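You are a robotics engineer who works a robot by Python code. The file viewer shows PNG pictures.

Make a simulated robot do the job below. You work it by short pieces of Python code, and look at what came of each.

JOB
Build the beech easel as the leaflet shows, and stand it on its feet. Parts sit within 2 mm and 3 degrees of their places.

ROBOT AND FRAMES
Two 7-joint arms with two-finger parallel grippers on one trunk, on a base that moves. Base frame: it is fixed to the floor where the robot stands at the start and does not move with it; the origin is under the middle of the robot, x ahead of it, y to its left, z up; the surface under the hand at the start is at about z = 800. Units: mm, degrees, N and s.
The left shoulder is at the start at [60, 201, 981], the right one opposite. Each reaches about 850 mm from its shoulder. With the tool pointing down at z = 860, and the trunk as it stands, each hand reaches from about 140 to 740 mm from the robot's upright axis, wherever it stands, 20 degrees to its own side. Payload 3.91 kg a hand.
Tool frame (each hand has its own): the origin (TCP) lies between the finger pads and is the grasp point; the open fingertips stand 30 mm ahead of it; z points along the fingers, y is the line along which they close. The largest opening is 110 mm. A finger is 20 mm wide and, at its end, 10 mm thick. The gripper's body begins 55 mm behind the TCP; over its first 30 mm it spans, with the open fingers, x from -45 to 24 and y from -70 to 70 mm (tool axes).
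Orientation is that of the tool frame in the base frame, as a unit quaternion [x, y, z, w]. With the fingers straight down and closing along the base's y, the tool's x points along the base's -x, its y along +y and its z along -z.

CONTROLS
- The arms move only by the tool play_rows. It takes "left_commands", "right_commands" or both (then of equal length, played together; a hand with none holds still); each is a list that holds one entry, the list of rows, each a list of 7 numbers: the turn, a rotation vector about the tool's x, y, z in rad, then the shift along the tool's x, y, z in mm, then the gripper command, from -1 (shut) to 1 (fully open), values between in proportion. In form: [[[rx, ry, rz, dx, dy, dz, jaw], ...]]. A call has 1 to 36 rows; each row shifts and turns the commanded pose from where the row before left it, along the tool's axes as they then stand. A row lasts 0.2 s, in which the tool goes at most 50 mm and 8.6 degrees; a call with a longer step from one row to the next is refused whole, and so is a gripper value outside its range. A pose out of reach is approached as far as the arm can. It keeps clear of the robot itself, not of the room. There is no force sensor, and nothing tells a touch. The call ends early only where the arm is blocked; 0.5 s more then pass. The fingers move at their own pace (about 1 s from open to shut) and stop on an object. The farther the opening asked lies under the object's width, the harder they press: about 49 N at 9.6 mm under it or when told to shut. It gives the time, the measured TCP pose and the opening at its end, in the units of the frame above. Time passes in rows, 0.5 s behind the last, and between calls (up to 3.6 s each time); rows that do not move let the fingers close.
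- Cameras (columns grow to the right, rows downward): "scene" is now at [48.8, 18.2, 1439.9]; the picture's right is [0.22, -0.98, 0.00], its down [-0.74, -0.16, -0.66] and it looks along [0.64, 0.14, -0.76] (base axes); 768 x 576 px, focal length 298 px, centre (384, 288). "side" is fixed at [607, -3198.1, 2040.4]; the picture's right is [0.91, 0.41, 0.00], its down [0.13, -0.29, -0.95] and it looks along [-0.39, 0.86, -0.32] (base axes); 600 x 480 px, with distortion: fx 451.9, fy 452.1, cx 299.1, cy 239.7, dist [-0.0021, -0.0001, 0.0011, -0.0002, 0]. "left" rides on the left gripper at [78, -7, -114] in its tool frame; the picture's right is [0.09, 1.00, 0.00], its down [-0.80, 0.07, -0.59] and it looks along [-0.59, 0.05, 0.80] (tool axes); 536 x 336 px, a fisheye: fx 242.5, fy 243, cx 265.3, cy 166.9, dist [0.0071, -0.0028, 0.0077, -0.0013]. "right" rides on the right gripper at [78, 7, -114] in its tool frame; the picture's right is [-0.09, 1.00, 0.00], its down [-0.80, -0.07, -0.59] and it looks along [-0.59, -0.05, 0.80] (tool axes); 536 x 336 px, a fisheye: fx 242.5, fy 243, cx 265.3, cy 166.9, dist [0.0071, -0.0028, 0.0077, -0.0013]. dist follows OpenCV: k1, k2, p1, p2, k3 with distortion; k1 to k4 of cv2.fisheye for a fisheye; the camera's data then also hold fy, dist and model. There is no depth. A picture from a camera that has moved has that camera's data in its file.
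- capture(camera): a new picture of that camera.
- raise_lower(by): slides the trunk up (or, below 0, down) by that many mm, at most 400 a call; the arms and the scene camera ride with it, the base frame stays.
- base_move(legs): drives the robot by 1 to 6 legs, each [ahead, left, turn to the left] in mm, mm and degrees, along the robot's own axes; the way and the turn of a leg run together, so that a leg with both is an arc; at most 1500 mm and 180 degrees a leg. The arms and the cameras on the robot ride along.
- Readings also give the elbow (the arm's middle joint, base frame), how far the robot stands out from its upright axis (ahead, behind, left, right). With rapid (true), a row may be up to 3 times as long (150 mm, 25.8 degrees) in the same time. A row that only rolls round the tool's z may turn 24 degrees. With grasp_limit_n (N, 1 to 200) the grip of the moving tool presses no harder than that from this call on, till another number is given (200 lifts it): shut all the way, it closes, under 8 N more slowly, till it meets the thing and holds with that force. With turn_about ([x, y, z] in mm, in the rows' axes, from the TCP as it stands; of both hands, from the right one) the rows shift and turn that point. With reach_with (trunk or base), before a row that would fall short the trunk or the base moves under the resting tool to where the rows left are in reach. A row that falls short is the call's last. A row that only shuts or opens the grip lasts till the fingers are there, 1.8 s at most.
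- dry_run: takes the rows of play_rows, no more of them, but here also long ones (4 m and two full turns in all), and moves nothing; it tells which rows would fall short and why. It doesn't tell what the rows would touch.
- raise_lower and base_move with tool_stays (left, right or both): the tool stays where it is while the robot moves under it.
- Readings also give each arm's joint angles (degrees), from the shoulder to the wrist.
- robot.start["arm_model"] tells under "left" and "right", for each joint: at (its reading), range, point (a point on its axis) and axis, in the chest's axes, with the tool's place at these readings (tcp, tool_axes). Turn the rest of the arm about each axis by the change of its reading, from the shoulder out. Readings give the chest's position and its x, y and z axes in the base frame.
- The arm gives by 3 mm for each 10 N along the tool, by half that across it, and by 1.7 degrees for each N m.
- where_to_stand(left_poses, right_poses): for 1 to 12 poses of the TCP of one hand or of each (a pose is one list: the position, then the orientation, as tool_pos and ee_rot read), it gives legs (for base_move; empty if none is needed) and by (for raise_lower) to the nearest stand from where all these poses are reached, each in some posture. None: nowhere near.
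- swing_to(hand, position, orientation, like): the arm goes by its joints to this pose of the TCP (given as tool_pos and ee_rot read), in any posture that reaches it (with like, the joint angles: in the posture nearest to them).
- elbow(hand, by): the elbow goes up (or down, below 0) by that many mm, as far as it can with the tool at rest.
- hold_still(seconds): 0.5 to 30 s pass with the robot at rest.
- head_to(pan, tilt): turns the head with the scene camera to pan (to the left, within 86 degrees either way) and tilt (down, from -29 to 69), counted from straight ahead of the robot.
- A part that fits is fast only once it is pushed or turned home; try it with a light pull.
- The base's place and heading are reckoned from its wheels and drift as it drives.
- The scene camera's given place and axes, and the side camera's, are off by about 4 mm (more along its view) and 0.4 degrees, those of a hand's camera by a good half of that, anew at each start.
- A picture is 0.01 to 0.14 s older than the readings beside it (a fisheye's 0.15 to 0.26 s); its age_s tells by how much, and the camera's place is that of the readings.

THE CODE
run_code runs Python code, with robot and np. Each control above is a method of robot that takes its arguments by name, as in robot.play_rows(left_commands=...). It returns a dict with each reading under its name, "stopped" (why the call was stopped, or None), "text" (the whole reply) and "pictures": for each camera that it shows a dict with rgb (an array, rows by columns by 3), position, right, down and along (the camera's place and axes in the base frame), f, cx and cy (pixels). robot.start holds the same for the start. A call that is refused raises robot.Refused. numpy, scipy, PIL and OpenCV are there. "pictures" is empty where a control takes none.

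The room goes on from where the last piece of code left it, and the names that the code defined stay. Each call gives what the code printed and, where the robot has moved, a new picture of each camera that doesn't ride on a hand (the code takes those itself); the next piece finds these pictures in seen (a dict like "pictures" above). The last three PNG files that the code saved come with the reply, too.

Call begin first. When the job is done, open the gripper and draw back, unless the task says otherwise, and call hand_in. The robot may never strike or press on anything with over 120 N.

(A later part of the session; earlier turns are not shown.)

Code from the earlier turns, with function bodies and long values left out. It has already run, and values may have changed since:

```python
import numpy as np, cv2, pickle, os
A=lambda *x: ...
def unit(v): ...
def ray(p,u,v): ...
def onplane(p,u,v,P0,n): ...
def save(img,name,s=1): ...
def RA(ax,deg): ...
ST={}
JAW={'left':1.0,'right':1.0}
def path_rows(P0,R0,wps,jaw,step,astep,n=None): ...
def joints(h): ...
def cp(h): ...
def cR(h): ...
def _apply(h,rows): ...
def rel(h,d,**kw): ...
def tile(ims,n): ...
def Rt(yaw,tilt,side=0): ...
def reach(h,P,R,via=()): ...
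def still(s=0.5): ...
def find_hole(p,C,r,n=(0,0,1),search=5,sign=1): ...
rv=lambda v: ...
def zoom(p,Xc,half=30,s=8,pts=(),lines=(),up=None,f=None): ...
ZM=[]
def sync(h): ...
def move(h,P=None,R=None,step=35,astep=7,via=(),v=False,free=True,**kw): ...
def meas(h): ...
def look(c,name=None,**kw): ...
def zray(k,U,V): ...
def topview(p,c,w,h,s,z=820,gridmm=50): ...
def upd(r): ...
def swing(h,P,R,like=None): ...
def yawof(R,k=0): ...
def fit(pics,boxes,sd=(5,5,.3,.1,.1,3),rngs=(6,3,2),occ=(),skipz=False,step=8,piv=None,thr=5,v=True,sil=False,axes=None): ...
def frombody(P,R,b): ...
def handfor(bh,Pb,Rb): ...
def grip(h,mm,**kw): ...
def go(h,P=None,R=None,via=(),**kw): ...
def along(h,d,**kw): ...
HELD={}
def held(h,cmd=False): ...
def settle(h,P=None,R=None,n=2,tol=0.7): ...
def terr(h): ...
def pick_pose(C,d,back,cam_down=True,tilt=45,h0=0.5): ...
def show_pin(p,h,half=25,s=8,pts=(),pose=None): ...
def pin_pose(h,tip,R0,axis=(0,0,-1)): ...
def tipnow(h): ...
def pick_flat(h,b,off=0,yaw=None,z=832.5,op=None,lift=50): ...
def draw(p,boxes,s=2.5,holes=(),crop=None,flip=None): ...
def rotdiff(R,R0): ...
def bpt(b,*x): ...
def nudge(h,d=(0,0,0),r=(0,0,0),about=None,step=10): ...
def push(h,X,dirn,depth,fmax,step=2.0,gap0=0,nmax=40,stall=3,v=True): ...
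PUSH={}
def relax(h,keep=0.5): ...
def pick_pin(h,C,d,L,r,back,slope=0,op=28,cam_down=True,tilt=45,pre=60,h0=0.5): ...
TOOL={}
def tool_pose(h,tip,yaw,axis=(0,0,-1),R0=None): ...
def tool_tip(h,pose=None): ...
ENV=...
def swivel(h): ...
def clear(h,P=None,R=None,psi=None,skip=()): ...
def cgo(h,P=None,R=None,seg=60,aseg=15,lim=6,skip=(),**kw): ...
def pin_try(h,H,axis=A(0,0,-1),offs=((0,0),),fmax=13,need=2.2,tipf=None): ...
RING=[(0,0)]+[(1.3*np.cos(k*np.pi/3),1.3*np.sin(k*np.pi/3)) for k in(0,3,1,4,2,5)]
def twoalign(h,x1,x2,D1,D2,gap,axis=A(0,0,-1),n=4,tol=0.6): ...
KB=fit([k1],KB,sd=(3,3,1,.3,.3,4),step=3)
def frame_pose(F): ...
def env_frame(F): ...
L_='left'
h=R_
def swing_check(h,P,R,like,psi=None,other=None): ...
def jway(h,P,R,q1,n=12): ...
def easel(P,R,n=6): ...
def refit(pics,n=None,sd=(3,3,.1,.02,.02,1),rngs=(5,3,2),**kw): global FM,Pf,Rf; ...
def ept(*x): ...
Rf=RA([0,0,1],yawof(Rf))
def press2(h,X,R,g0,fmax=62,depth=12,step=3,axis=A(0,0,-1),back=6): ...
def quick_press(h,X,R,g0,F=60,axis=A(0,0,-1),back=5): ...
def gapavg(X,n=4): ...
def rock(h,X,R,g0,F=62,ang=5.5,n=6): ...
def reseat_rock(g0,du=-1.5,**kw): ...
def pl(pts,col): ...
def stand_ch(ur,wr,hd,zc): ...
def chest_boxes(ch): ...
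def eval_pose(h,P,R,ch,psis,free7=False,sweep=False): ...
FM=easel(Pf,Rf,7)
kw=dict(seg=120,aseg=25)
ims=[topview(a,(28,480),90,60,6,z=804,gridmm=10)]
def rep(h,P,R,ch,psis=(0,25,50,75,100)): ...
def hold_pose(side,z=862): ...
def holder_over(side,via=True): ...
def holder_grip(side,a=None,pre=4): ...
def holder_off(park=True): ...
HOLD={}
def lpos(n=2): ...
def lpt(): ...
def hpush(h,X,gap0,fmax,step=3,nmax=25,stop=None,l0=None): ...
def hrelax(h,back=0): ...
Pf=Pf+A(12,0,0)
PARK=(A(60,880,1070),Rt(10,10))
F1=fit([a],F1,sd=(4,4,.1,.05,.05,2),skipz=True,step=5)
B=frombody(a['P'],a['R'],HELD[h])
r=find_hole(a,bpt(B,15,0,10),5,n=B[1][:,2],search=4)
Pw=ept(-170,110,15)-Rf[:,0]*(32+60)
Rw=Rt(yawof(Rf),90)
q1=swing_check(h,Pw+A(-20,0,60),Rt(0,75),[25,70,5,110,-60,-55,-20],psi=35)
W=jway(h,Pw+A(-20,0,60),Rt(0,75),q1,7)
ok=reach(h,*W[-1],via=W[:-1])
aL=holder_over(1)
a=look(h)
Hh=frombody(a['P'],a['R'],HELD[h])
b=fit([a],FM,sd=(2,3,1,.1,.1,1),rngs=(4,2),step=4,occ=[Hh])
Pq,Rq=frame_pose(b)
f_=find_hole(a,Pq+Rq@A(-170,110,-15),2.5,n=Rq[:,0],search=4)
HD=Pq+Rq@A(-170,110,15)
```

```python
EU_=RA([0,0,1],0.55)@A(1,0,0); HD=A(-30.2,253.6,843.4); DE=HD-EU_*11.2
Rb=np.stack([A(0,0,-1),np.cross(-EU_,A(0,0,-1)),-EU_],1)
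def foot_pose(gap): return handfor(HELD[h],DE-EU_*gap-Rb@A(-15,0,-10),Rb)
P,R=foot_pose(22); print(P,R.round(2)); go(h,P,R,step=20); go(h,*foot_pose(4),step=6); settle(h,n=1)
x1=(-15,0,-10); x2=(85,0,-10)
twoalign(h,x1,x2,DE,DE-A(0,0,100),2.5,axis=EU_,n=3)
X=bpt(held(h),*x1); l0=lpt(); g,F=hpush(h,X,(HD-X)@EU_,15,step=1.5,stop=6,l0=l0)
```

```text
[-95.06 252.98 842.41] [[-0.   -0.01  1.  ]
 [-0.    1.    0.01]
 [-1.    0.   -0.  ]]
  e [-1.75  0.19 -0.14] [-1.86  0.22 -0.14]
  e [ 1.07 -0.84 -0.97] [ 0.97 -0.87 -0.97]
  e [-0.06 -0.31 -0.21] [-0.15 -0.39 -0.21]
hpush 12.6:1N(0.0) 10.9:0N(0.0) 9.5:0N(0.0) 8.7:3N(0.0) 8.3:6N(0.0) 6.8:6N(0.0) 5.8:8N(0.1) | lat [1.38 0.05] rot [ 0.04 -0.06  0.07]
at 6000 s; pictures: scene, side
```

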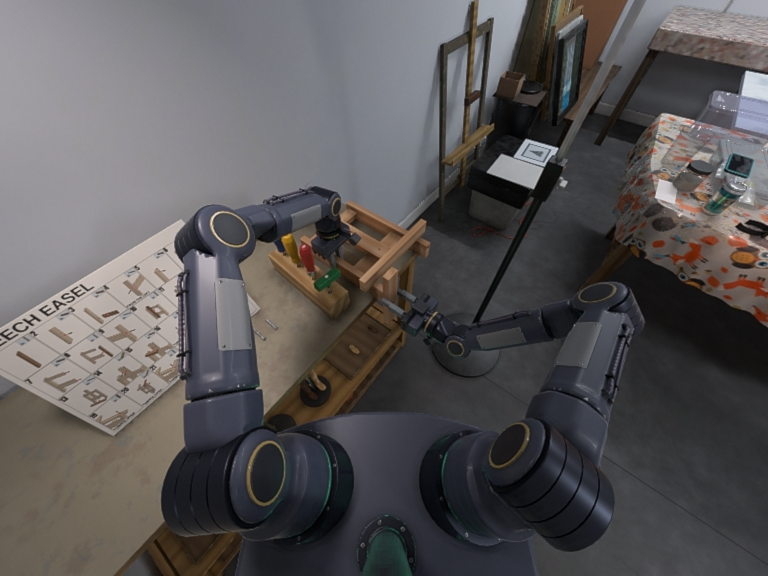

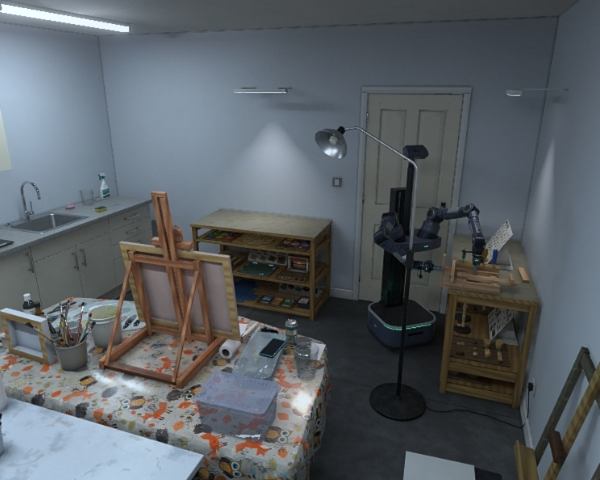

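```python
src=r'''
def play2(TL,TR,n=1):
    rl=path_rows(cp('left'),cR('left'),[TL],JAW['left'],20,4,n=n); rr=path_rows(cp('right'),cR('right'),[TR],JAW['right'],20,4,n=n)
    r=upd(robot.play_rows(left_commands=[rl],right_commands=[rr])); _apply('left',rl); _apply('right',rr)
    if r['stopped']: print('STOPPED',r['stopped']); sync('left'); sync('right')
    return r
def hpush(h,X,gap0,fmax,step=3,nmax=25,stop=None,l0=None,dirn=None,gain=0.8):
    """push along the easel's axis; the holder pulls against it; logs gap (less the holder's give) and force"""
    dirn=A(1,0,0) if dirn is None else dirn; P0,R0=cp(h),cR(h); Pm0,Rm0=meas(h); xt=Rm0.T@(A(X)-Pm0); arm=R0@xt; l0=lpt() if l0 is None else l0
    Ct=R0@np.diag([.15,.15,.3])@R0.T; PL,RL_=cp('left'),cR('left'); back=0
    def defl(F):
        th=1.7*np.cross(arm,F*dirn)/1000; dT=Ct@(F*dirn); return dT,th,(dT+np.cross(np.radians(th),arm))@dirn
    c=defl(1.)[2]; s=0; F=0; log=[]
    for i in range(nmax):
        s+=step; Fn=max(0,F+(step/c*0.4 if F>6 else 0)); dT,th,ax=defl(Fn)
        r=play2((PL-dirn*back,RL_),(P0+dirn*(s-ax)+dT,rv(th)@R0)); still()
        Pm,Rm=meas(h); D=Pm+Rm@xt-A(X); got=D@dirn; dl=(lpt()-l0)@dirn; F=max(0,(s-got)/c); g=gap0-got+dl
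        log.append('%.1f:%dN(%.1f/%.0f)'%(g,F,dl,back))
        if r['stopped'] or F>fmax or (stop is not None and g<stop): break
        back=float(np.clip(back+np.clip(gain*dl,-1,2.0),0,0.3*F))
    print('hpush',' '.join(log),'| lat',D[1:],'rot',rotdiff(Rm,Rm0))
    PUSH.update(P0=P0,R0=R0,dirn=dirn,got=got,F=F,dl=dl,PL=PL,RL=RL_,stopped=r['stopped']); return g,F
def hrelax(h,back=0):
    U=PUSH
    if U['stopped']: nudge(h,-U['dirn']*back); return
    play2((U['PL']+U['dirn']*max(U['dl'],0),U['RL']),(U['P0']+U['dirn']*(U['got']-back),U['R0']),n=4); still()
'''
open('h39.py','w').write(src); exec(compile(src,'h39.py','exec'))
PUSH.update(PL=cp(L_),RL=cR(L_),stopped=None); hrelax(h,0)
X=bpt(held(h),*x1); g,F=hpush(h,X,(HD-X)@EU_,44,step=2.5,l0=l0,dirn=EU_); hrelax(h,0)
print(terr(L_),terr(h)); B=held(h); print(bpt(B,*x1)-HD,bpt(B,*x2)-HD)
```

```text
hpush 5.5:7N(0.1/0) 4.2:10N(0.2/0) 2.7:13N(0.5/0) 1.8:17N(1.0/1) 0.3:19N(1.3/1) 1.6:25N(3.4/3) 1.9:32N(4.0/5) 2.0:39N(4.4/7) -0.5:41N(3.8/9) -0.5:48N(4.2/11) | lat [ 0.27 -0.52] rot [-0.06 -0.19  0.26]
(array([0.46, 1.1 , 3.63]), array([-0.26, -1.1 ,  0.24])) (array([ 1.12,  0.77, -1.52]), array([-0.02, -0.03,  0.13]))
[ 4.78  1.24 -0.73] [   5.      1.21 -100.73]
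at 6013 s; pictures: scene, side
```

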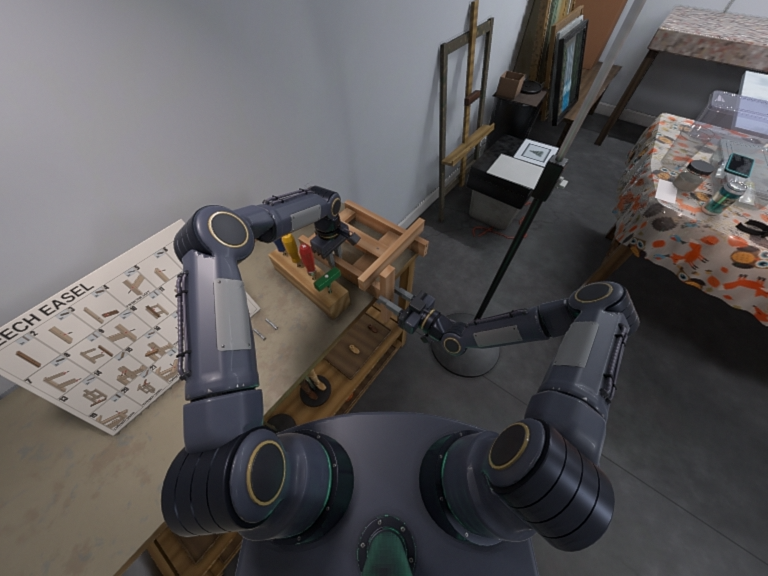

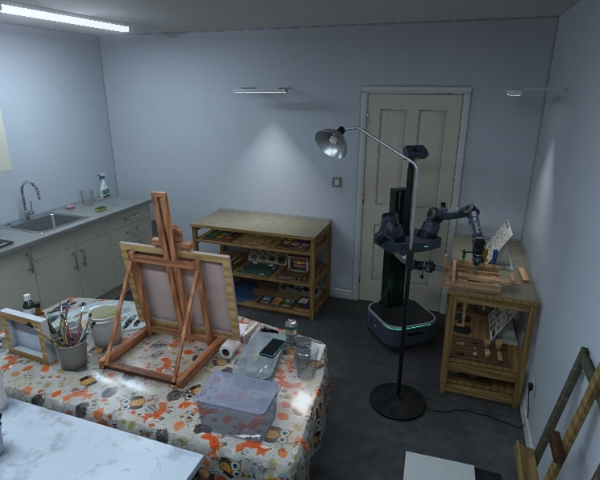

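```python
grip(h,62); along(h,-55,free=False,step=15); HELD[h]=None; sync(h)
Pf=Pf+A(3.5,0,0); FM=easel(Pf,Rf,8); env_frame(FM); grip(h,100)
cgo(h,A(-125,255,868),Rt(0,62)); settle(h,n=1); a=look(h)
cgo(h,A(-115,205,880),Rt(55,50),**kw); b=look(h)
refit([a,b],8,step=6)
Ff=fit([a,b],FM[7],sd=(2,2,2,1.5,1,1),rngs=(3,2),step=5,occ=FM[:7]); print('foot in frame',Rf.T@(Ff[0]-Pf),rotdiff(Ff[1],FM[7][1]))
HB_=ept(-190,110,-15); r=find_hole(a,HB_,5,n=Rf[:,0],search=4); print(r,Rf.T@(r[0]-Pf))
save(tile([zoom(a,HB_,(30,30),8,pts=[HB_],up=(0,0,1)),zoom(b,ept(-170,100,0),(45,45),8,up=(0,0,1))],2),'a.png'); save(tile([draw(p,FM,1.8) for p in(a,b)],1),'b.png')
```

```text
right opening 62.4 err [ 0.64 -0.92 -0.73]
right opening 99.4 err [ 0.34 -0.08  0.28]
fit d [ 1.01  0.3   0.42 -0.04 -0.01  0.5 ] n 375 med px 0.32 sd [0.1  0.14 0.07 0.02 0.02 0.05] -> P [145.   257.32 828.42] yaw 1.21
easel [147.33 147.35 828.  ] yaw 1.21
fit d [-0.27 -0.2   1.32 -0.21  0.01 -1.52] n 153 med px 0.13 sd [0.1  0.08 0.38 0.07 0.11 0.26] -> P [-35.24 253.31 829.32] yaw 85.47
foot in frame [-180.28  109.81    1.32] [-0.21  0.01 -1.52]
(array([-44.95, 252.6 , 814.32]), 4.609338764132205, np.float32(0.70925903)) [-190.    109.3   -13.68]
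at 6025 s; pictures: scene, side, a.png, b.png
```

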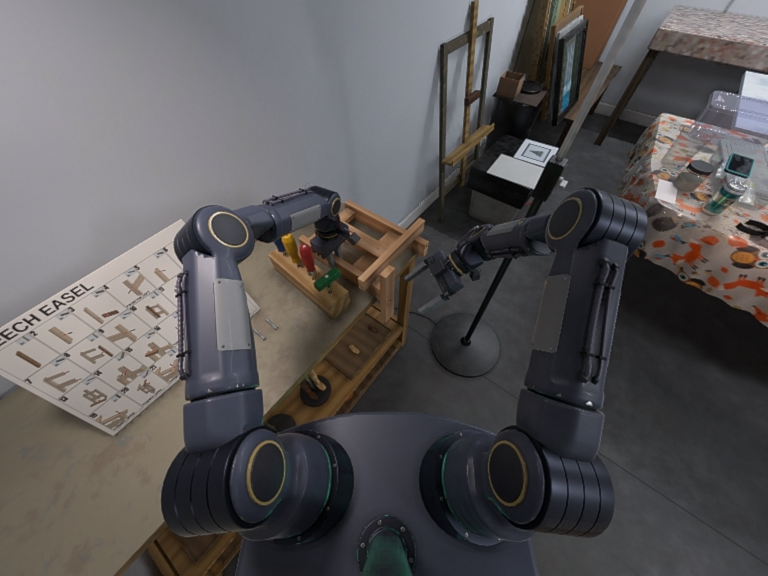

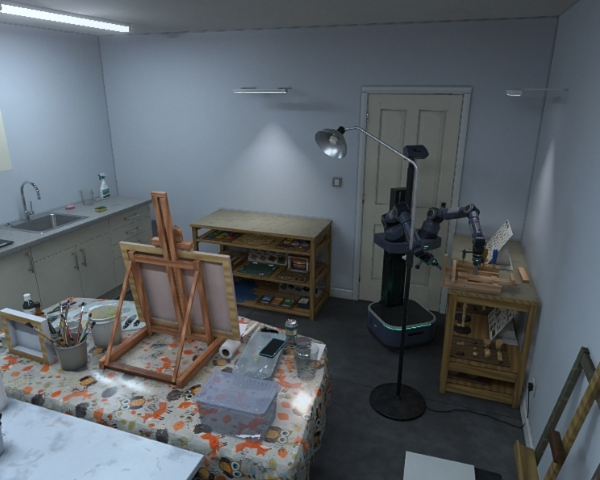

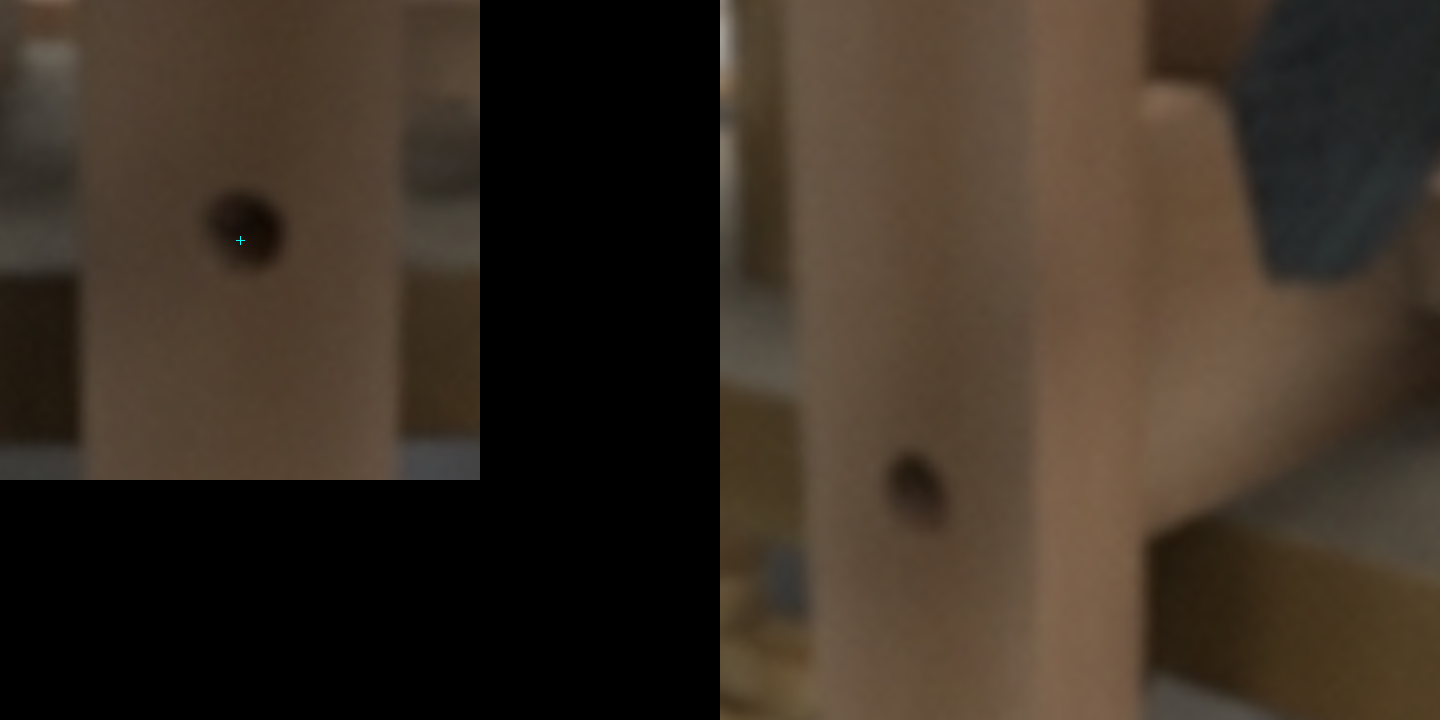

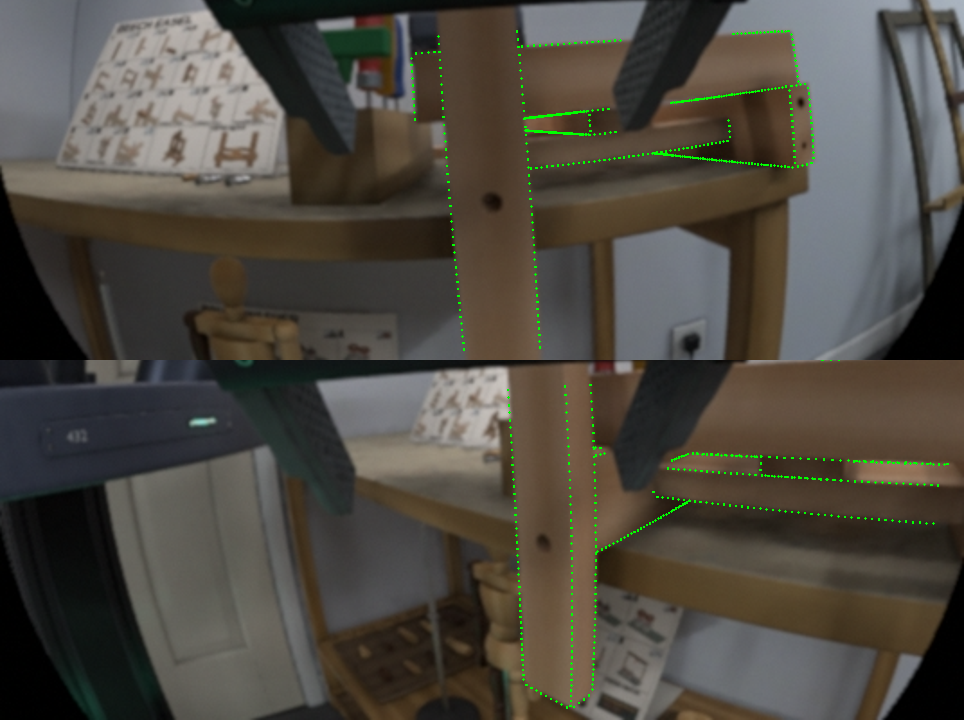

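```python
cgo(h,A(-160,220,1050),Rt(20,25),**kw)
HOLD['R']=Rt(yawof(Rf),0); holder_off(); cgo(L_,*PARK,**kw)
HUB=(A(-30,410,1085),Rt(-10,20)); q1=swing_check(h,*HUB,[-24,40,30,95,-35,55,30],psi=35); swing(h,*HUB,q1)
C=A(174,516.5,804.2); d=A(1,0,0); P,R=pick_pose(C,d,16); grip(h,40)
cgo(h,A(110,505,1040),Rt(0,35),seg=100); cgo(h,P+A(10,0,95),R,seg=100); settle(h,n=1); a=look(h); print(joints(h),clear(h,P,R))
save(topview(a,(178,545),140,90,6,z=804,gridmm=10),'a.png')
```

```text
left opening 44.5 err [ 0.42  0.38 -0.6 ]
nearest (10, 'tools', 34, [164.0, 256.0, 921.0])
q [ -37.   25.  -38.  104. -155.  -50.   94.] -> [-22.  36.  35.  99. -45.  55.  34.] m53 arm (100, 'footA', 46, np.float64(0.12)) other 211 load (999,) load-other 999 self 999 tcp [-163.  221. 1051.] [  39.  410. 1128.]
right swung [ -29.59  409.79 1084.9 ] err [ 0.41 -0.21 -0.1 ] joints [-21.9  35.2  34.   99.7 -44.   53.8  33.7] None
right opening 39.9 err [ 0.15 -1.58  0.09]
[ -48.5   69.2    6.1   84.6 -107.4   14.9   96.7] [(42, 'key', 20), (48, 'rack', 20), (62, 'leaflet', 46)]
at 6053 s; pictures: scene, side, a.png
```

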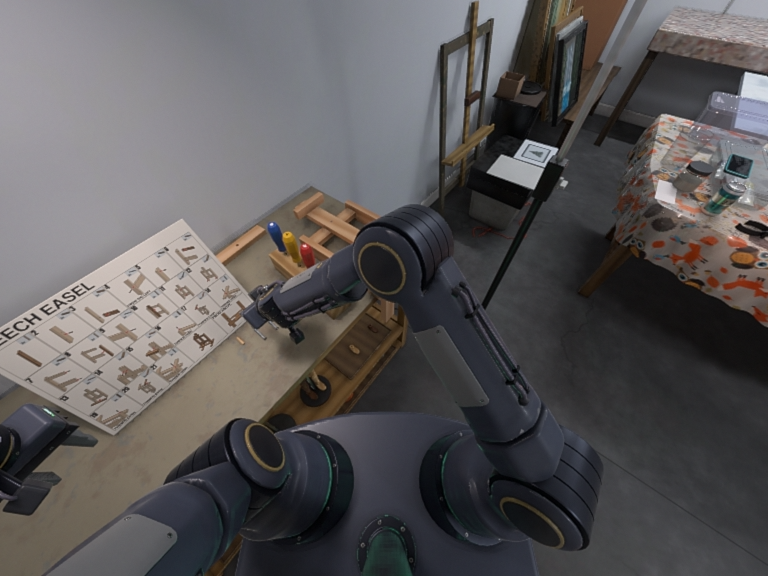

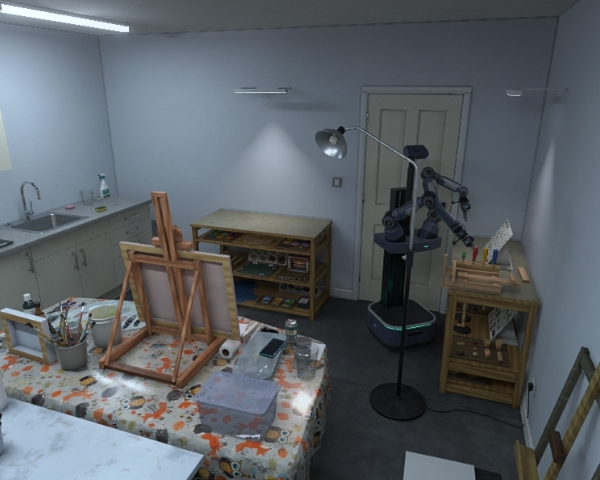

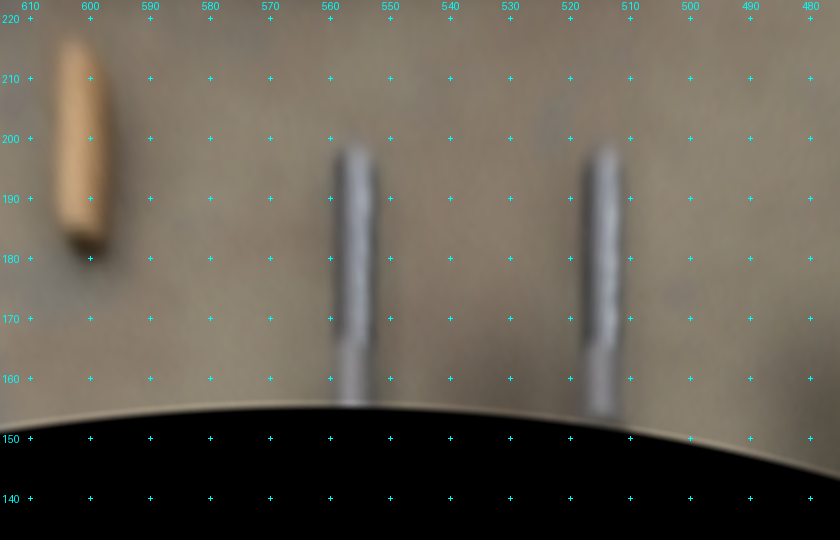

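```python
a2=pick_pin(h,A(173.5,514.8,804.2),A(1,0,0),50,3.5,15,slope=1.8,pre=45); im1=show_pin(a2,h); print(clear(h))
assert ST['right_opening']>3
cgo(h,A(125,512,960),Rt(0,45)); cgo(h,A(100,500,1060),Rt(0,35),seg=100); cgo(h,A(-100,330,1090),Rt(0,30),**kw); cgo(h,A(-170,255,1020),Rt(0,40),**kw); print(joints(h),swivel(h))
EU_=Rf[:,0].copy(); HB_=ept(-190,110,-15)
P,R=pin_pose(h,HB_-EU_*25+A(0,34,4),Rt(0,45),EU_); cgo(h,P+A(-20,0,40),R,**kw); cgo(h,P,R); print(joints(h),swivel(h))
cgo(L_,A(70,560,1085),Rt(0,5),**kw); aL=holder_over(1); holder_grip(1,aL)
settle(h,n=1); a=look(h); r=find_hole(a,HB_,4.8,n=EU_,search=4); print(r,Rf.T@(r[0]-Pf))
save(tile([im1,zoom(a,HB_+A(0,12,0),(35,25),8,pts=[r[0],tipnow(h)],up=(0,0,1))],2),'a.png')
```

```text
right opening 27.6 err [ 0.23 -0.13  1.12]
down [ 0.72  0.11 -0.57]
right opening 10.9 err [0.63 0.73 0.22]
right opening 5.3 err [0.89 1.51 0.32]
[array([-3.67,  0.  , 37.41]), array([-0.69,  0.  ,  0.73]), 50, 3.5]
opening 4.9
[(40, 'key', 20), (52, 'rack', 20), (67, 'leaflet', 46)]
[ 38.6  22.6  49.9 125.5 -27.5  15.8 -25.8] 38.07267624852265
[ 10.3  54.9   8.9 124.3 -31.  -27.4 -33.3] 29.568500452620885
left cmd [157.49 257.75 988.5 ] err [-3.11 -0.31  1.7 ] [-0.12 -0.23 -0.41] open 44.5
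nearest (9, 'tools', 34, [164.0, 258.0, 922.0])
fit d [-0.39  0.27 -0.21 -0.07 -0.01 -0.44] n 161 med px 0.34 sd [0.14 0.06 0.11 0.03 0.02 0.05] -> P [144.6  257.59 827.79] yaw 0.77
left opening 25.5 err [-0.14 -0.1  -0.3 ]
left opening 19.2 err [-0.26 -0.29 -0.1 ]
holder 19.2 (array([ 0.03, -0.45,  3.44]), array([-0.04,  0.02,  0.08]))
(array([-44.94, 252.49, 812.65]), 4.386139226292231, np.float32(0.4405313)) [-190.    109.19  -15.35]
at 6096 s; pictures: scene, side, a.png
```

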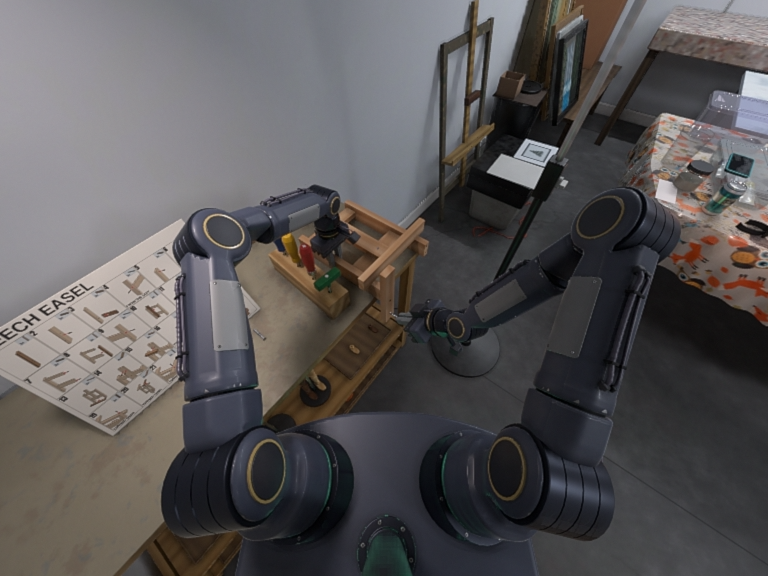

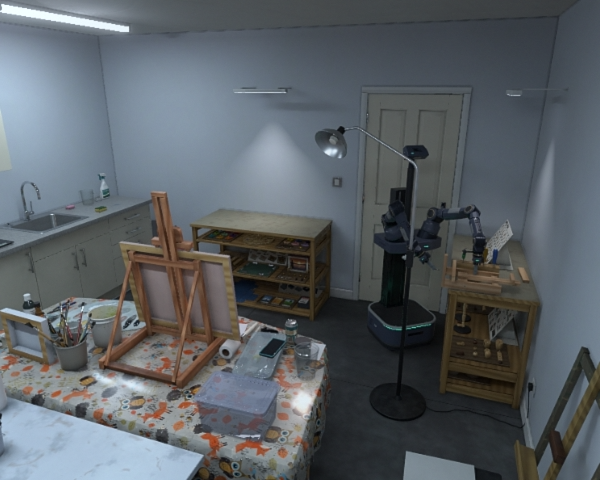

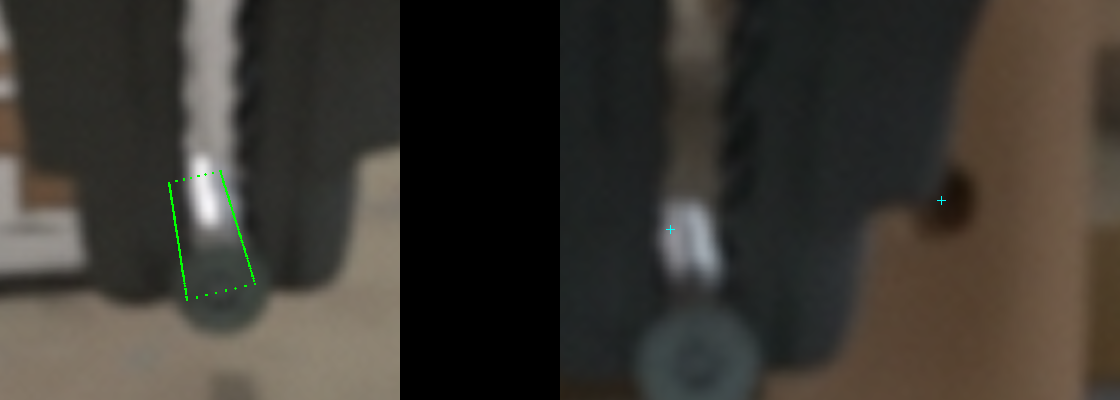

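```python
HB_=A(-45.0,252.7,813.4); EU_=RA([0,0,1],1.0)@A(1,0,0)
P,R=pin_pose(h,HB_-EU_*14,Rt(0,45),EU_); go(h,P,R,step=15); settle(h,n=1); go(h,P+EU_*10.5,R,step=4)
ok=pin_try(h,HB_,EU_,offs=RING[:1]*2+RING[1:],fmax=9,need=9); print(ok)
if ok:
    g=-(tipnow(h)-HB_)@EU_; got,F=push(h,tipnow(h),EU_,25+g,9,step=2.5,gap0=g); relax(h,0.3); print(tipnow(h)-HB_)
a=look(h,free=False); save(show_pin(a,h,25,8,pts=[HB_]),'a.png')
```

```text
push 2.2:0N 1.3:2N -0.8:0N -1.3:3N -3.7:0N -5.6:0N -7.5:0N -8.5:0N -9.3:1N -11.8:0N | lat [-0.02  1.23  0.4 ] rot [ 0.09 -0.15 -0.01]
True
push -14.3:0N -16.3:2N -19.0:1N -20.7:4N -21.8:10N | lat [-0.    0.15 -0.43] rot [ 0.04  0.29 -0.02]
[22.57  1.13 -0.6 ]
at 6118 s; pictures: scene, side, a.png
```

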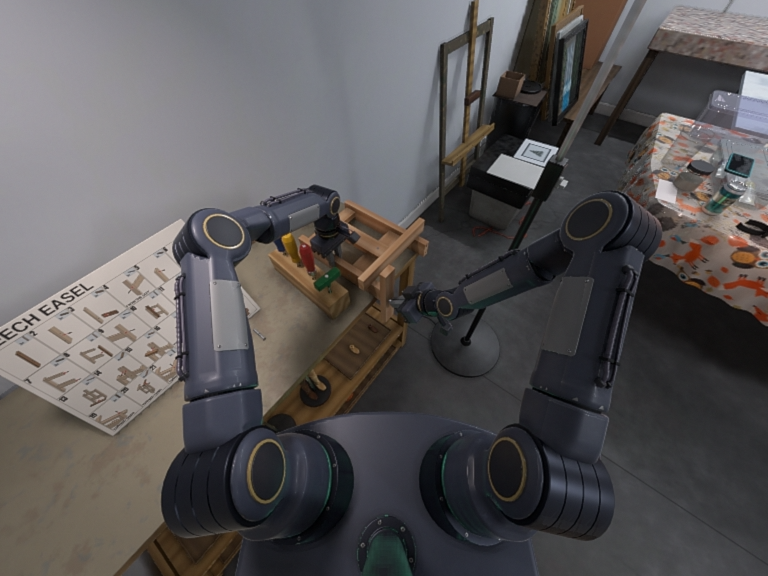

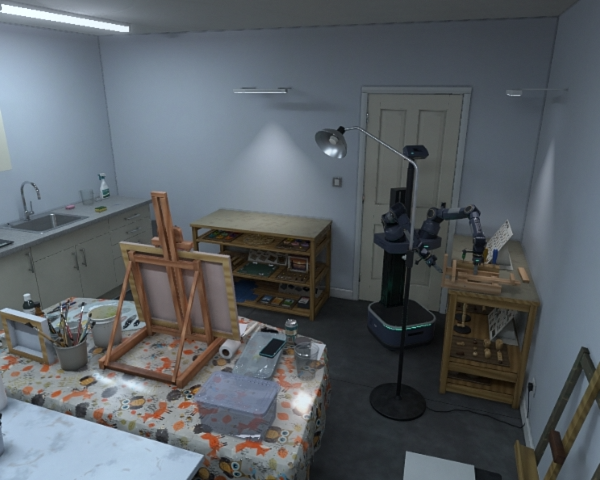

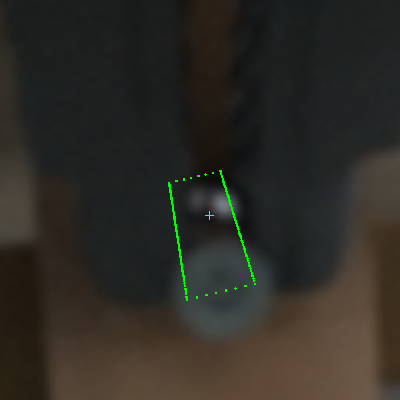

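```python
grip(h,12); grip(h,30); move(h,cp(h)+A(-32,0,22),free=False,step=10); sync(h); grip(h,102)
go(h,A(-150,235,860),Rt(18,60)); a=look(h); HS_=HB_-EU_*27.5
im1=zoom(a,HB_-EU_*14,(30,22),9,pts=[HB_,HS_],up=(0,0,1))
cgo(h,A(-170,230,1050),Rt(10,25),**kw)
holder_off(); cgo(L_,*PARK,**kw)
HUB=(A(-30,380,1085),Rt(-5,10)); q1=swing_check(h,*HUB,[-24,40,30,95,-35,55,30],psi=35); swing(h,*HUB,q1)
print(KB[0],KB[2],KB[3],yawof(KB[1]))
cgo(h,A(80,359,1030),Rt(-4.5,0)); settle(h,n=1); a=look(h)
K2=fit([a],KB,sd=(3,3,.5,.3,.3,5),rngs=(5,3,2),step=4)
save(tile([im1,draw(a,[K2],2)[:,270:810]],2),'a.png')
```

```text
right opening 12.1 err [0.21 0.1  0.78]
right opening 30.1 err [ 0.39 -0.12  2.18]
right opening 101.5 err [ 0.13  0.07 -0.12]
left opening 44.6 err [-0.33 -0.61 -0.12]
nearest (10, 'tools', 34, [163.0, 256.0, 923.0])
q [ 45.  37.  73. 110. -48.  54. -16.] -> [-22.  39.  30.  89. -36.  66.  17.] m49 arm (81, 'footA', 42, np.float64(0.5)) other 245 load (999,) load-other 999 self 999 tcp [-171.  233. 1050.] [ -30.  380. 1085.]
right swung [ -29.86  380.31 1084.5 ] err [ 0.14  0.31 -0.5 ] joints [-22.5  38.7  29.5  89.8 -35.2  65.1  17. ] None
[ 81.22 358.64 921.7 ] [-37.5 -10.  -11. ] [37.5 10.  11. ] 85.17230933785099
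fit d [ 0.98 -1.56 -0.66  0.05 -0.14  0.41] n 69 med px 0.12 sd [0.17 0.13 0.46 0.29 0.26 0.23] -> P [ 82.21 357.09 921.03] yaw 85.58
at 6149 s; pictures: scene, side, a.png
```

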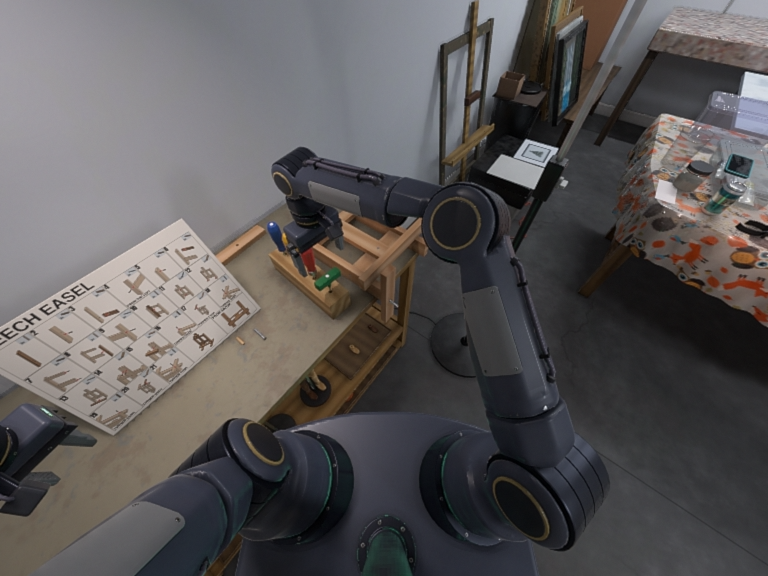

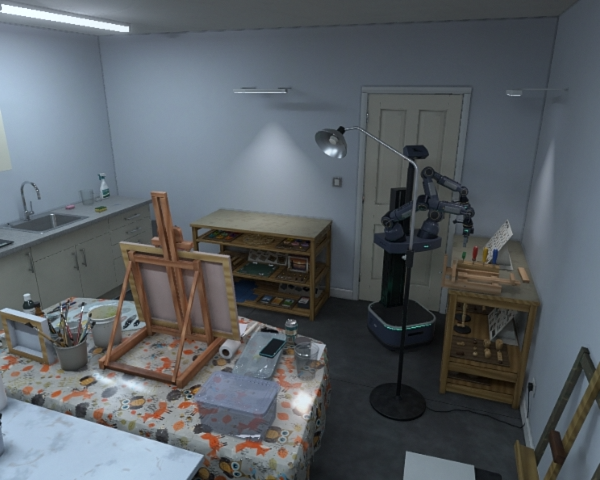

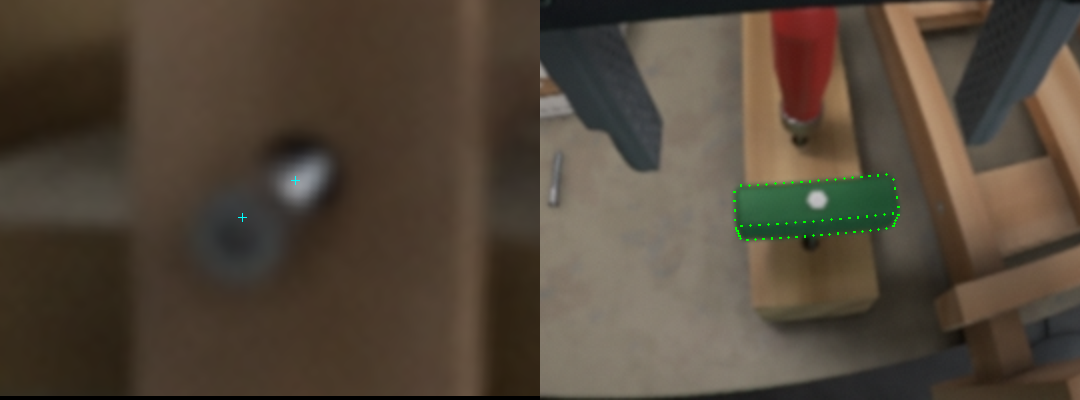

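```python
Rk=Rt(-4.4,0); Pk=A(82.0,357.3,938)
go(h,Pk+A(0,0,40),Rk,step=20); settle(h,n=1); go(h,Pk,Rk,step=10); still(); grip(h,80); grip(h,0); KGRIP=meas(h); print(KGRIP[0])
ax0=unit(A(79.6,361.0,869.5)-A(82.2,357.1,921)); print(ax0)
rel(h,(0,0,30),step=8,free=False); rel(h,(0,0,95),step=20,free=False); sync(h)
TOOL[h]=[A(0,0,132.3),A(0,0,1)]
cgo(h,A(-60,340,1100),Rk,**kw); still(); a=look(h)
t=A(0,0,132.3); q=dict(a); T=a['P']+a['R']@t
save(tile([zoom(a,T,(16,30),10,pts=[T,a['P']+a['R']@A(0,0,100)])],1),'a.png')
```

```text
right opening 79.5 err [ 0.44 -0.78  1.7 ]
right opening 75.3 err [ 0.56 -0.49  2.  ]
[ 81.98 356.6  939.35]
[-0.05  0.08 -1.  ]
at 6163 s; pictures: scene, side, a.png
```

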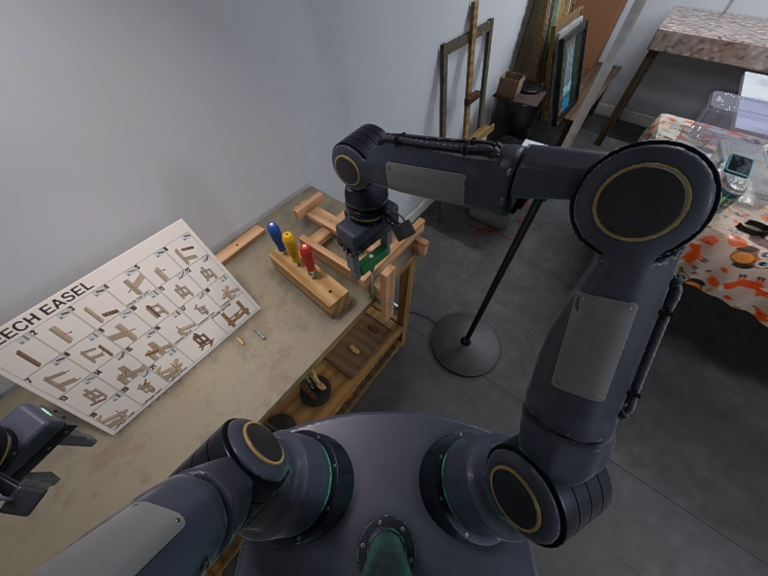

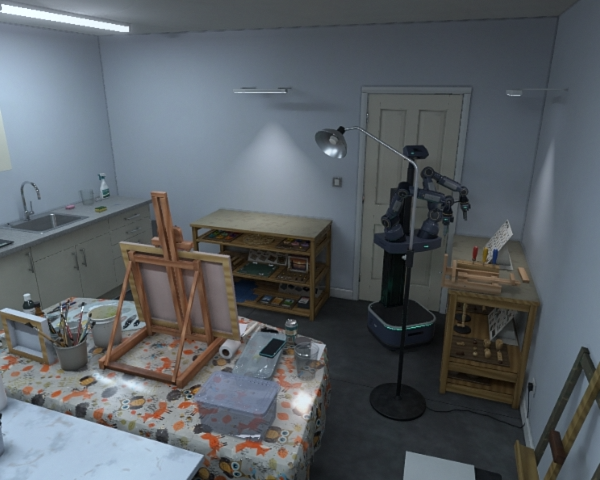

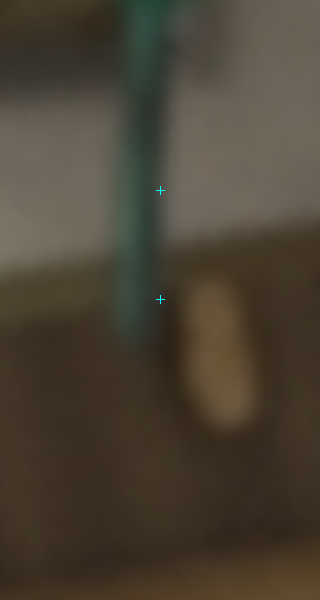

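```python
HELD[h]=[A(2,0,72),np.eye(3),A(-7,-7,-62),A(7,7,62)]
cgo(h,A(110,500,1080),Rk,**kw); cgo(h,A(110,520,990),Rk); still(); a=look(h)
T=a['P']+a['R']@A(3,0,133)
im=zoom(a,T,(16,36),12,pts=[]); ZK=len(ZM)-1; save(im,'a.png')
f=im.astype(float).mean(2); 
for y in range(100,560,30): 
    pr=f[y-8:y+8].mean(0); bg=np.interp(np.arange(len(pr)),[30,len(pr)-30],[pr[20:40].mean(),pr[-40:-20].mean()]); w=np.clip(np.abs(pr-bg)/np.abs(pr-bg).max(),.3,.6)-.3; print(y,round((w*np.arange(len(pr))).sum()/w.sum(),1),round(np.abs(pr-bg).max()),end=' | ')
```

```text
100 174.8 62 | 130 173.8 65 | 160 172.2 68 | 190 170.8 69 | 220 169.6 65 | 250 168.2 60 | 280 166.0 55 | 310 166.3 58 | 340 163.5 56 | 370 162.2 57 | 400 161.1 56 | 430 159.4 46 | 460 185.2 6 | 490 182.1 8 | 520 191.0 8 | 550 200.9 7 |
at 6169 s; pictures: scene, side, a.png
```

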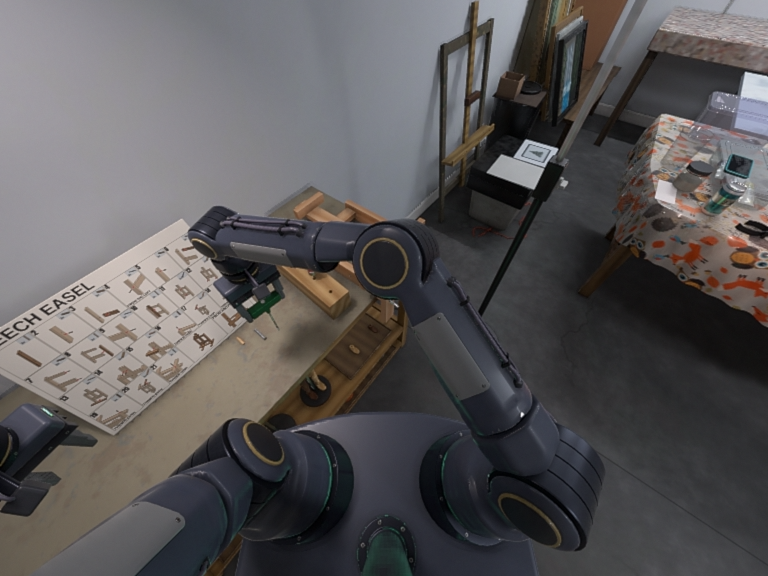

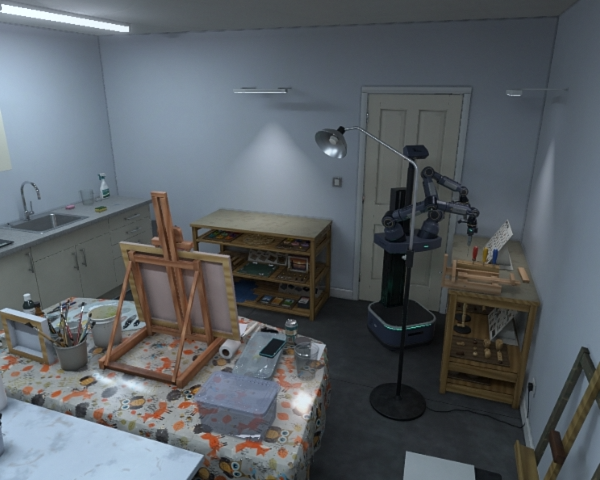

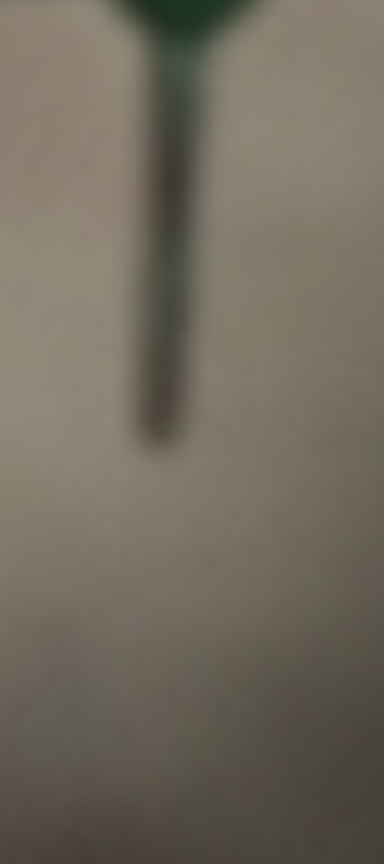

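```python
src=r'''
def key_from_pic(a,k,tipuv,upuv,L=133.5,zh=18.3):
    P,R=a['P'],a['R']; p,u,v=zray(k,*tipuv); t=R.T@(onplane(p,u,v,P+R[:,2]*L,R[:,2])-P)
    p,u,v=zray(k,*upuv); d=R.T@ray(p,u,v); o=R.T@(p['position']-P)
    sx=t[0]/(L-zh); s=(sx*(o[2]-zh)-o[0])/(d[0]-sx*d[2]); X=o+d*s
    sy=0.5*(t[1]-X[1])/(L-X[2])+0.5*t[1]/(L-zh); print('tip',t,'upper',X)
    return [t,unit([sx,sy,1])]
'''
open('h40.py','w').write(src); exec(compile(src,'h40.py','exec'))
TOOL[h]=key_from_pic(a,ZK,(159.6,426),(174.8,100)); print(TOOL[h])
cgo(h,A(100,500,1130),Rk,**kw); cgo(h,A(-100,340,1140),Rt(0,10),**kw); cgo(h,A(-230,262,1080),Rt(0,30),**kw); print(joints(h),swivel(h))
HS_=HB_-EU_*27.5+A(0,0,-2.0)
Pw,Rw=tool_pose(h,HS_-EU_*45,0,R0=Rt(1.0,90)); print(Pw)
q1=swing_check(h,Pw,Rw,[47,75,2,112,-94,-71,-19],psi=35)
```

```text
tip [  2.09   2.64 133.5 ] upper [ 0.88  1.05 66.74]
[array([  2.09,   2.64, 133.5 ]), array([0.02, 0.02, 1.  ])]
[ 19.3   1.1  25.7 123.1   2.5  37.1 -50.1] 23.46679782877327
[-251.02  249.58  811.07]
q [ 19.   1.  26. 123.   2.  37. -50.] -> [  60.   76.   11.  110. -105.  -63.  -16.] m42 arm (166, 'footA', 46, np.float64(0.83)) other 271 load (69, 'footA', np.float64(0.96)) load-other 407 self 165 tcp [-251.  101.  808.] [-231.  261. 1080.]
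at 6177 s; pictures: scene, side
```

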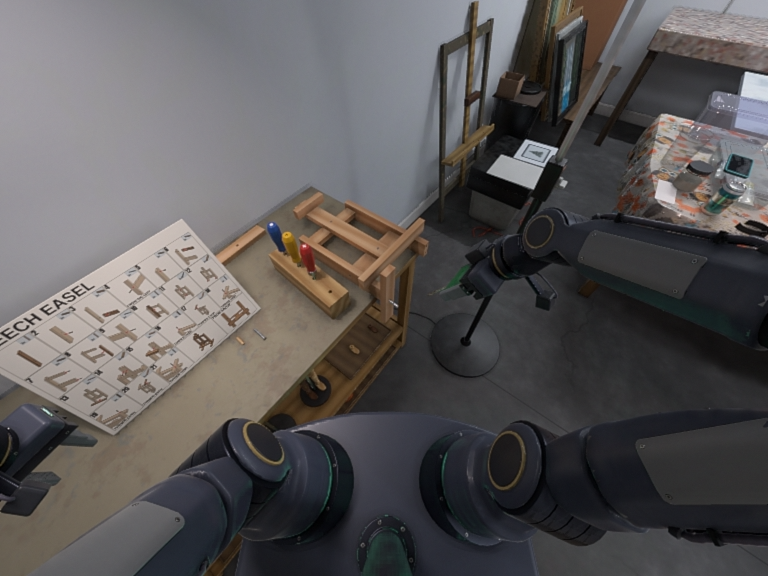

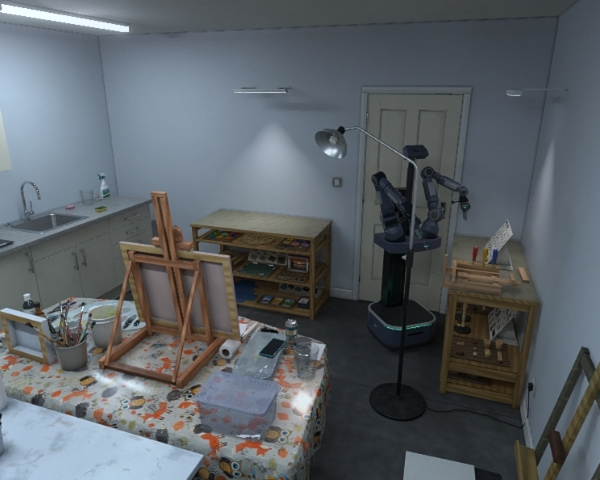

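```python
W=jway(h,Pw,Rw,q1,8); ok=reach(h,*W[-1],via=W[:-1]); print(ok); assert ok[0]
for P,R in W: move(h,P,R,astep=7)
print(joints(h),swivel(h))
cgo(L_,A(70,560,1085),Rt(0,5),**kw); aL=holder_over(1); holder_grip(1,aL)
def kpose(tip,rollang): return tool_pose(h,tip,0,R0=RA(EU_,rollang)@Rt(yawof(Rf),90))
KV=[]
for ang in(0,-70,-135):
    off=-RA(EU_,ang)@A(0,0,-1)*7
    go(h,*kpose(HS_-EU_*14+off,ang),astep=8.4); settle(h,n=1); KV.append(look(h)); print(joints(h))
ims=[zoom(p,HS_,(16,16),12,pts=[HS_,tool_tip(h,(p['P'],p['R']))]) for p in KV]; ZK=len(ZM)-3
save(tile(ims,3),'a.png')
```

```text
(True, 'every row is in reach')
[ 109.3  115.5   61.6  110.3  -39.    36.5 -108.3] 116.34129421995293
left cmd [  96.66  459.25 1078.33] err [1.76 1.49 2.97] [-0.03  0.01  0.18] open 44.6
nearest (9, 'tools', 34, [164.0, 258.0, 922.0])
fit d [-0.23 -0.68 -0.17 -0.06 -0.01 -0.47] n 161 med px 0.33 sd [0.14 0.06 0.1  0.03 0.02 0.05] -> P [144.76 256.64 827.83] yaw 0.74
left opening 25.1 err [-0.81  0.11  0.8 ]
left opening 19.6 err [-0.74  0.91  0.4 ]
holder 19.6 (array([0.36, 0.51, 3.8 ]), array([-0.19,  0.32, -0.12]))
[ 101.8  112.3   59.1  111.5  -31.7   27.5 -113. ]
[ 105.4  118.5   62.6  110.7  -45.8   34.4 -172.1]
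Traceback (most recent call last):
  File "code322", line 9, in <module>
    go(h,*kpose(HS_-EU_*14+off,ang),astep=8.4); settle(h,n=1); KV.append(look(h)); print(joints(h))
    ~~^^^^^^^^^^^^^^^^^^^^^^^^^^^^^^^^^^^^^^^^
RuntimeError: not in reach: right hand would fall short: row 1, 2, 3, 4, 5 (row 1: joint 2, 7 at its end (1 is at the shoulder); short by 3.0 mm and 14.0 degrees; another posture of the arm reaches the last pose; with reach_with the robot looks for a place from which the rows are in reach)
at 6212 s; pictures: scene, side
```

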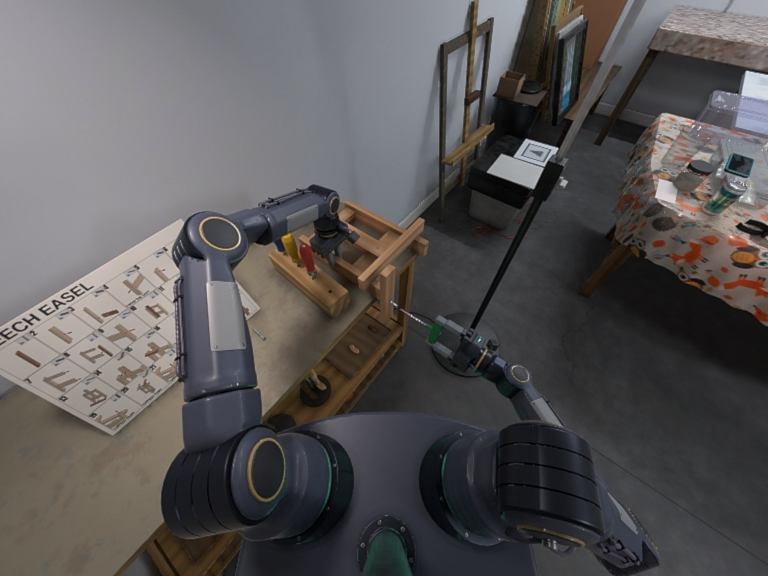

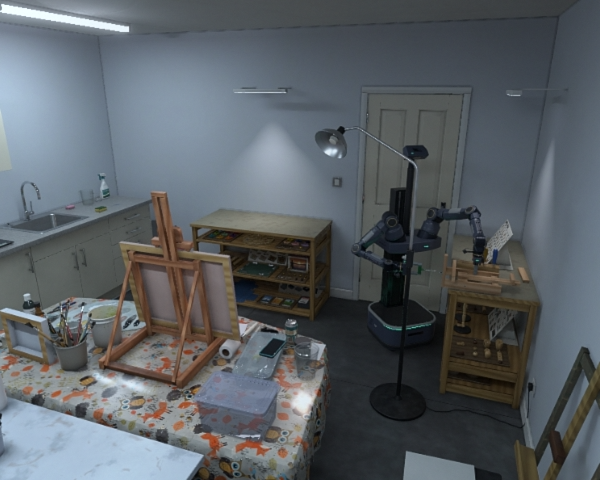

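```python
ims=[zoom(p,HS_,(16,16),12,pts=[HS_,tool_tip(h,(p['P'],p['R']))]) for p in KV]; save(tile(ims,3),'a.png')
go(h,*kpose(HS_-EU_*14,0),astep=8.4); print(joints(h))
Pw,Rw=kpose(HS_-EU_*60+A(0,-20,0),0); print(reach(h,Pw,Rw)); go(h,Pw,Rw)
q1=swing_check(h,Pw,Rw,[47,75,2,112,-94,-71,-19],psi=35)
W=jway(h,Pw,Rw,q1,8); print(np.array([w[0]+w[1]@TOOL[h][0] for w in W]).round())
```

```text
[  98.8  108.6   55.5  109.9  -16.4   26.5 -127. ]
(True, 'every row is in reach')
q [ 103.  104.   58.  108.  -15.   35. -126.] -> [  63.   75.   14.  108. -111.  -62.  -10.] m43 arm (180, 'footA', 46, np.float64(0.83)) other 271 load (82, 'footA', np.float64(0.08)) load-other 246 self 165 tcp [-280.  182.  683.] [-260.  237.  813.]
[[-130.  240.  716.]
 [-146.  228.  647.]
 [-164.  199.  612.]
 [-172.  166.  611.]
 [-165.  144.  640.]
 [-149.  146.  690.]
 [-134.  176.  750.]
 [-132.  231.  811.]]
at 6216 s; pictures: scene, side, a.png
```

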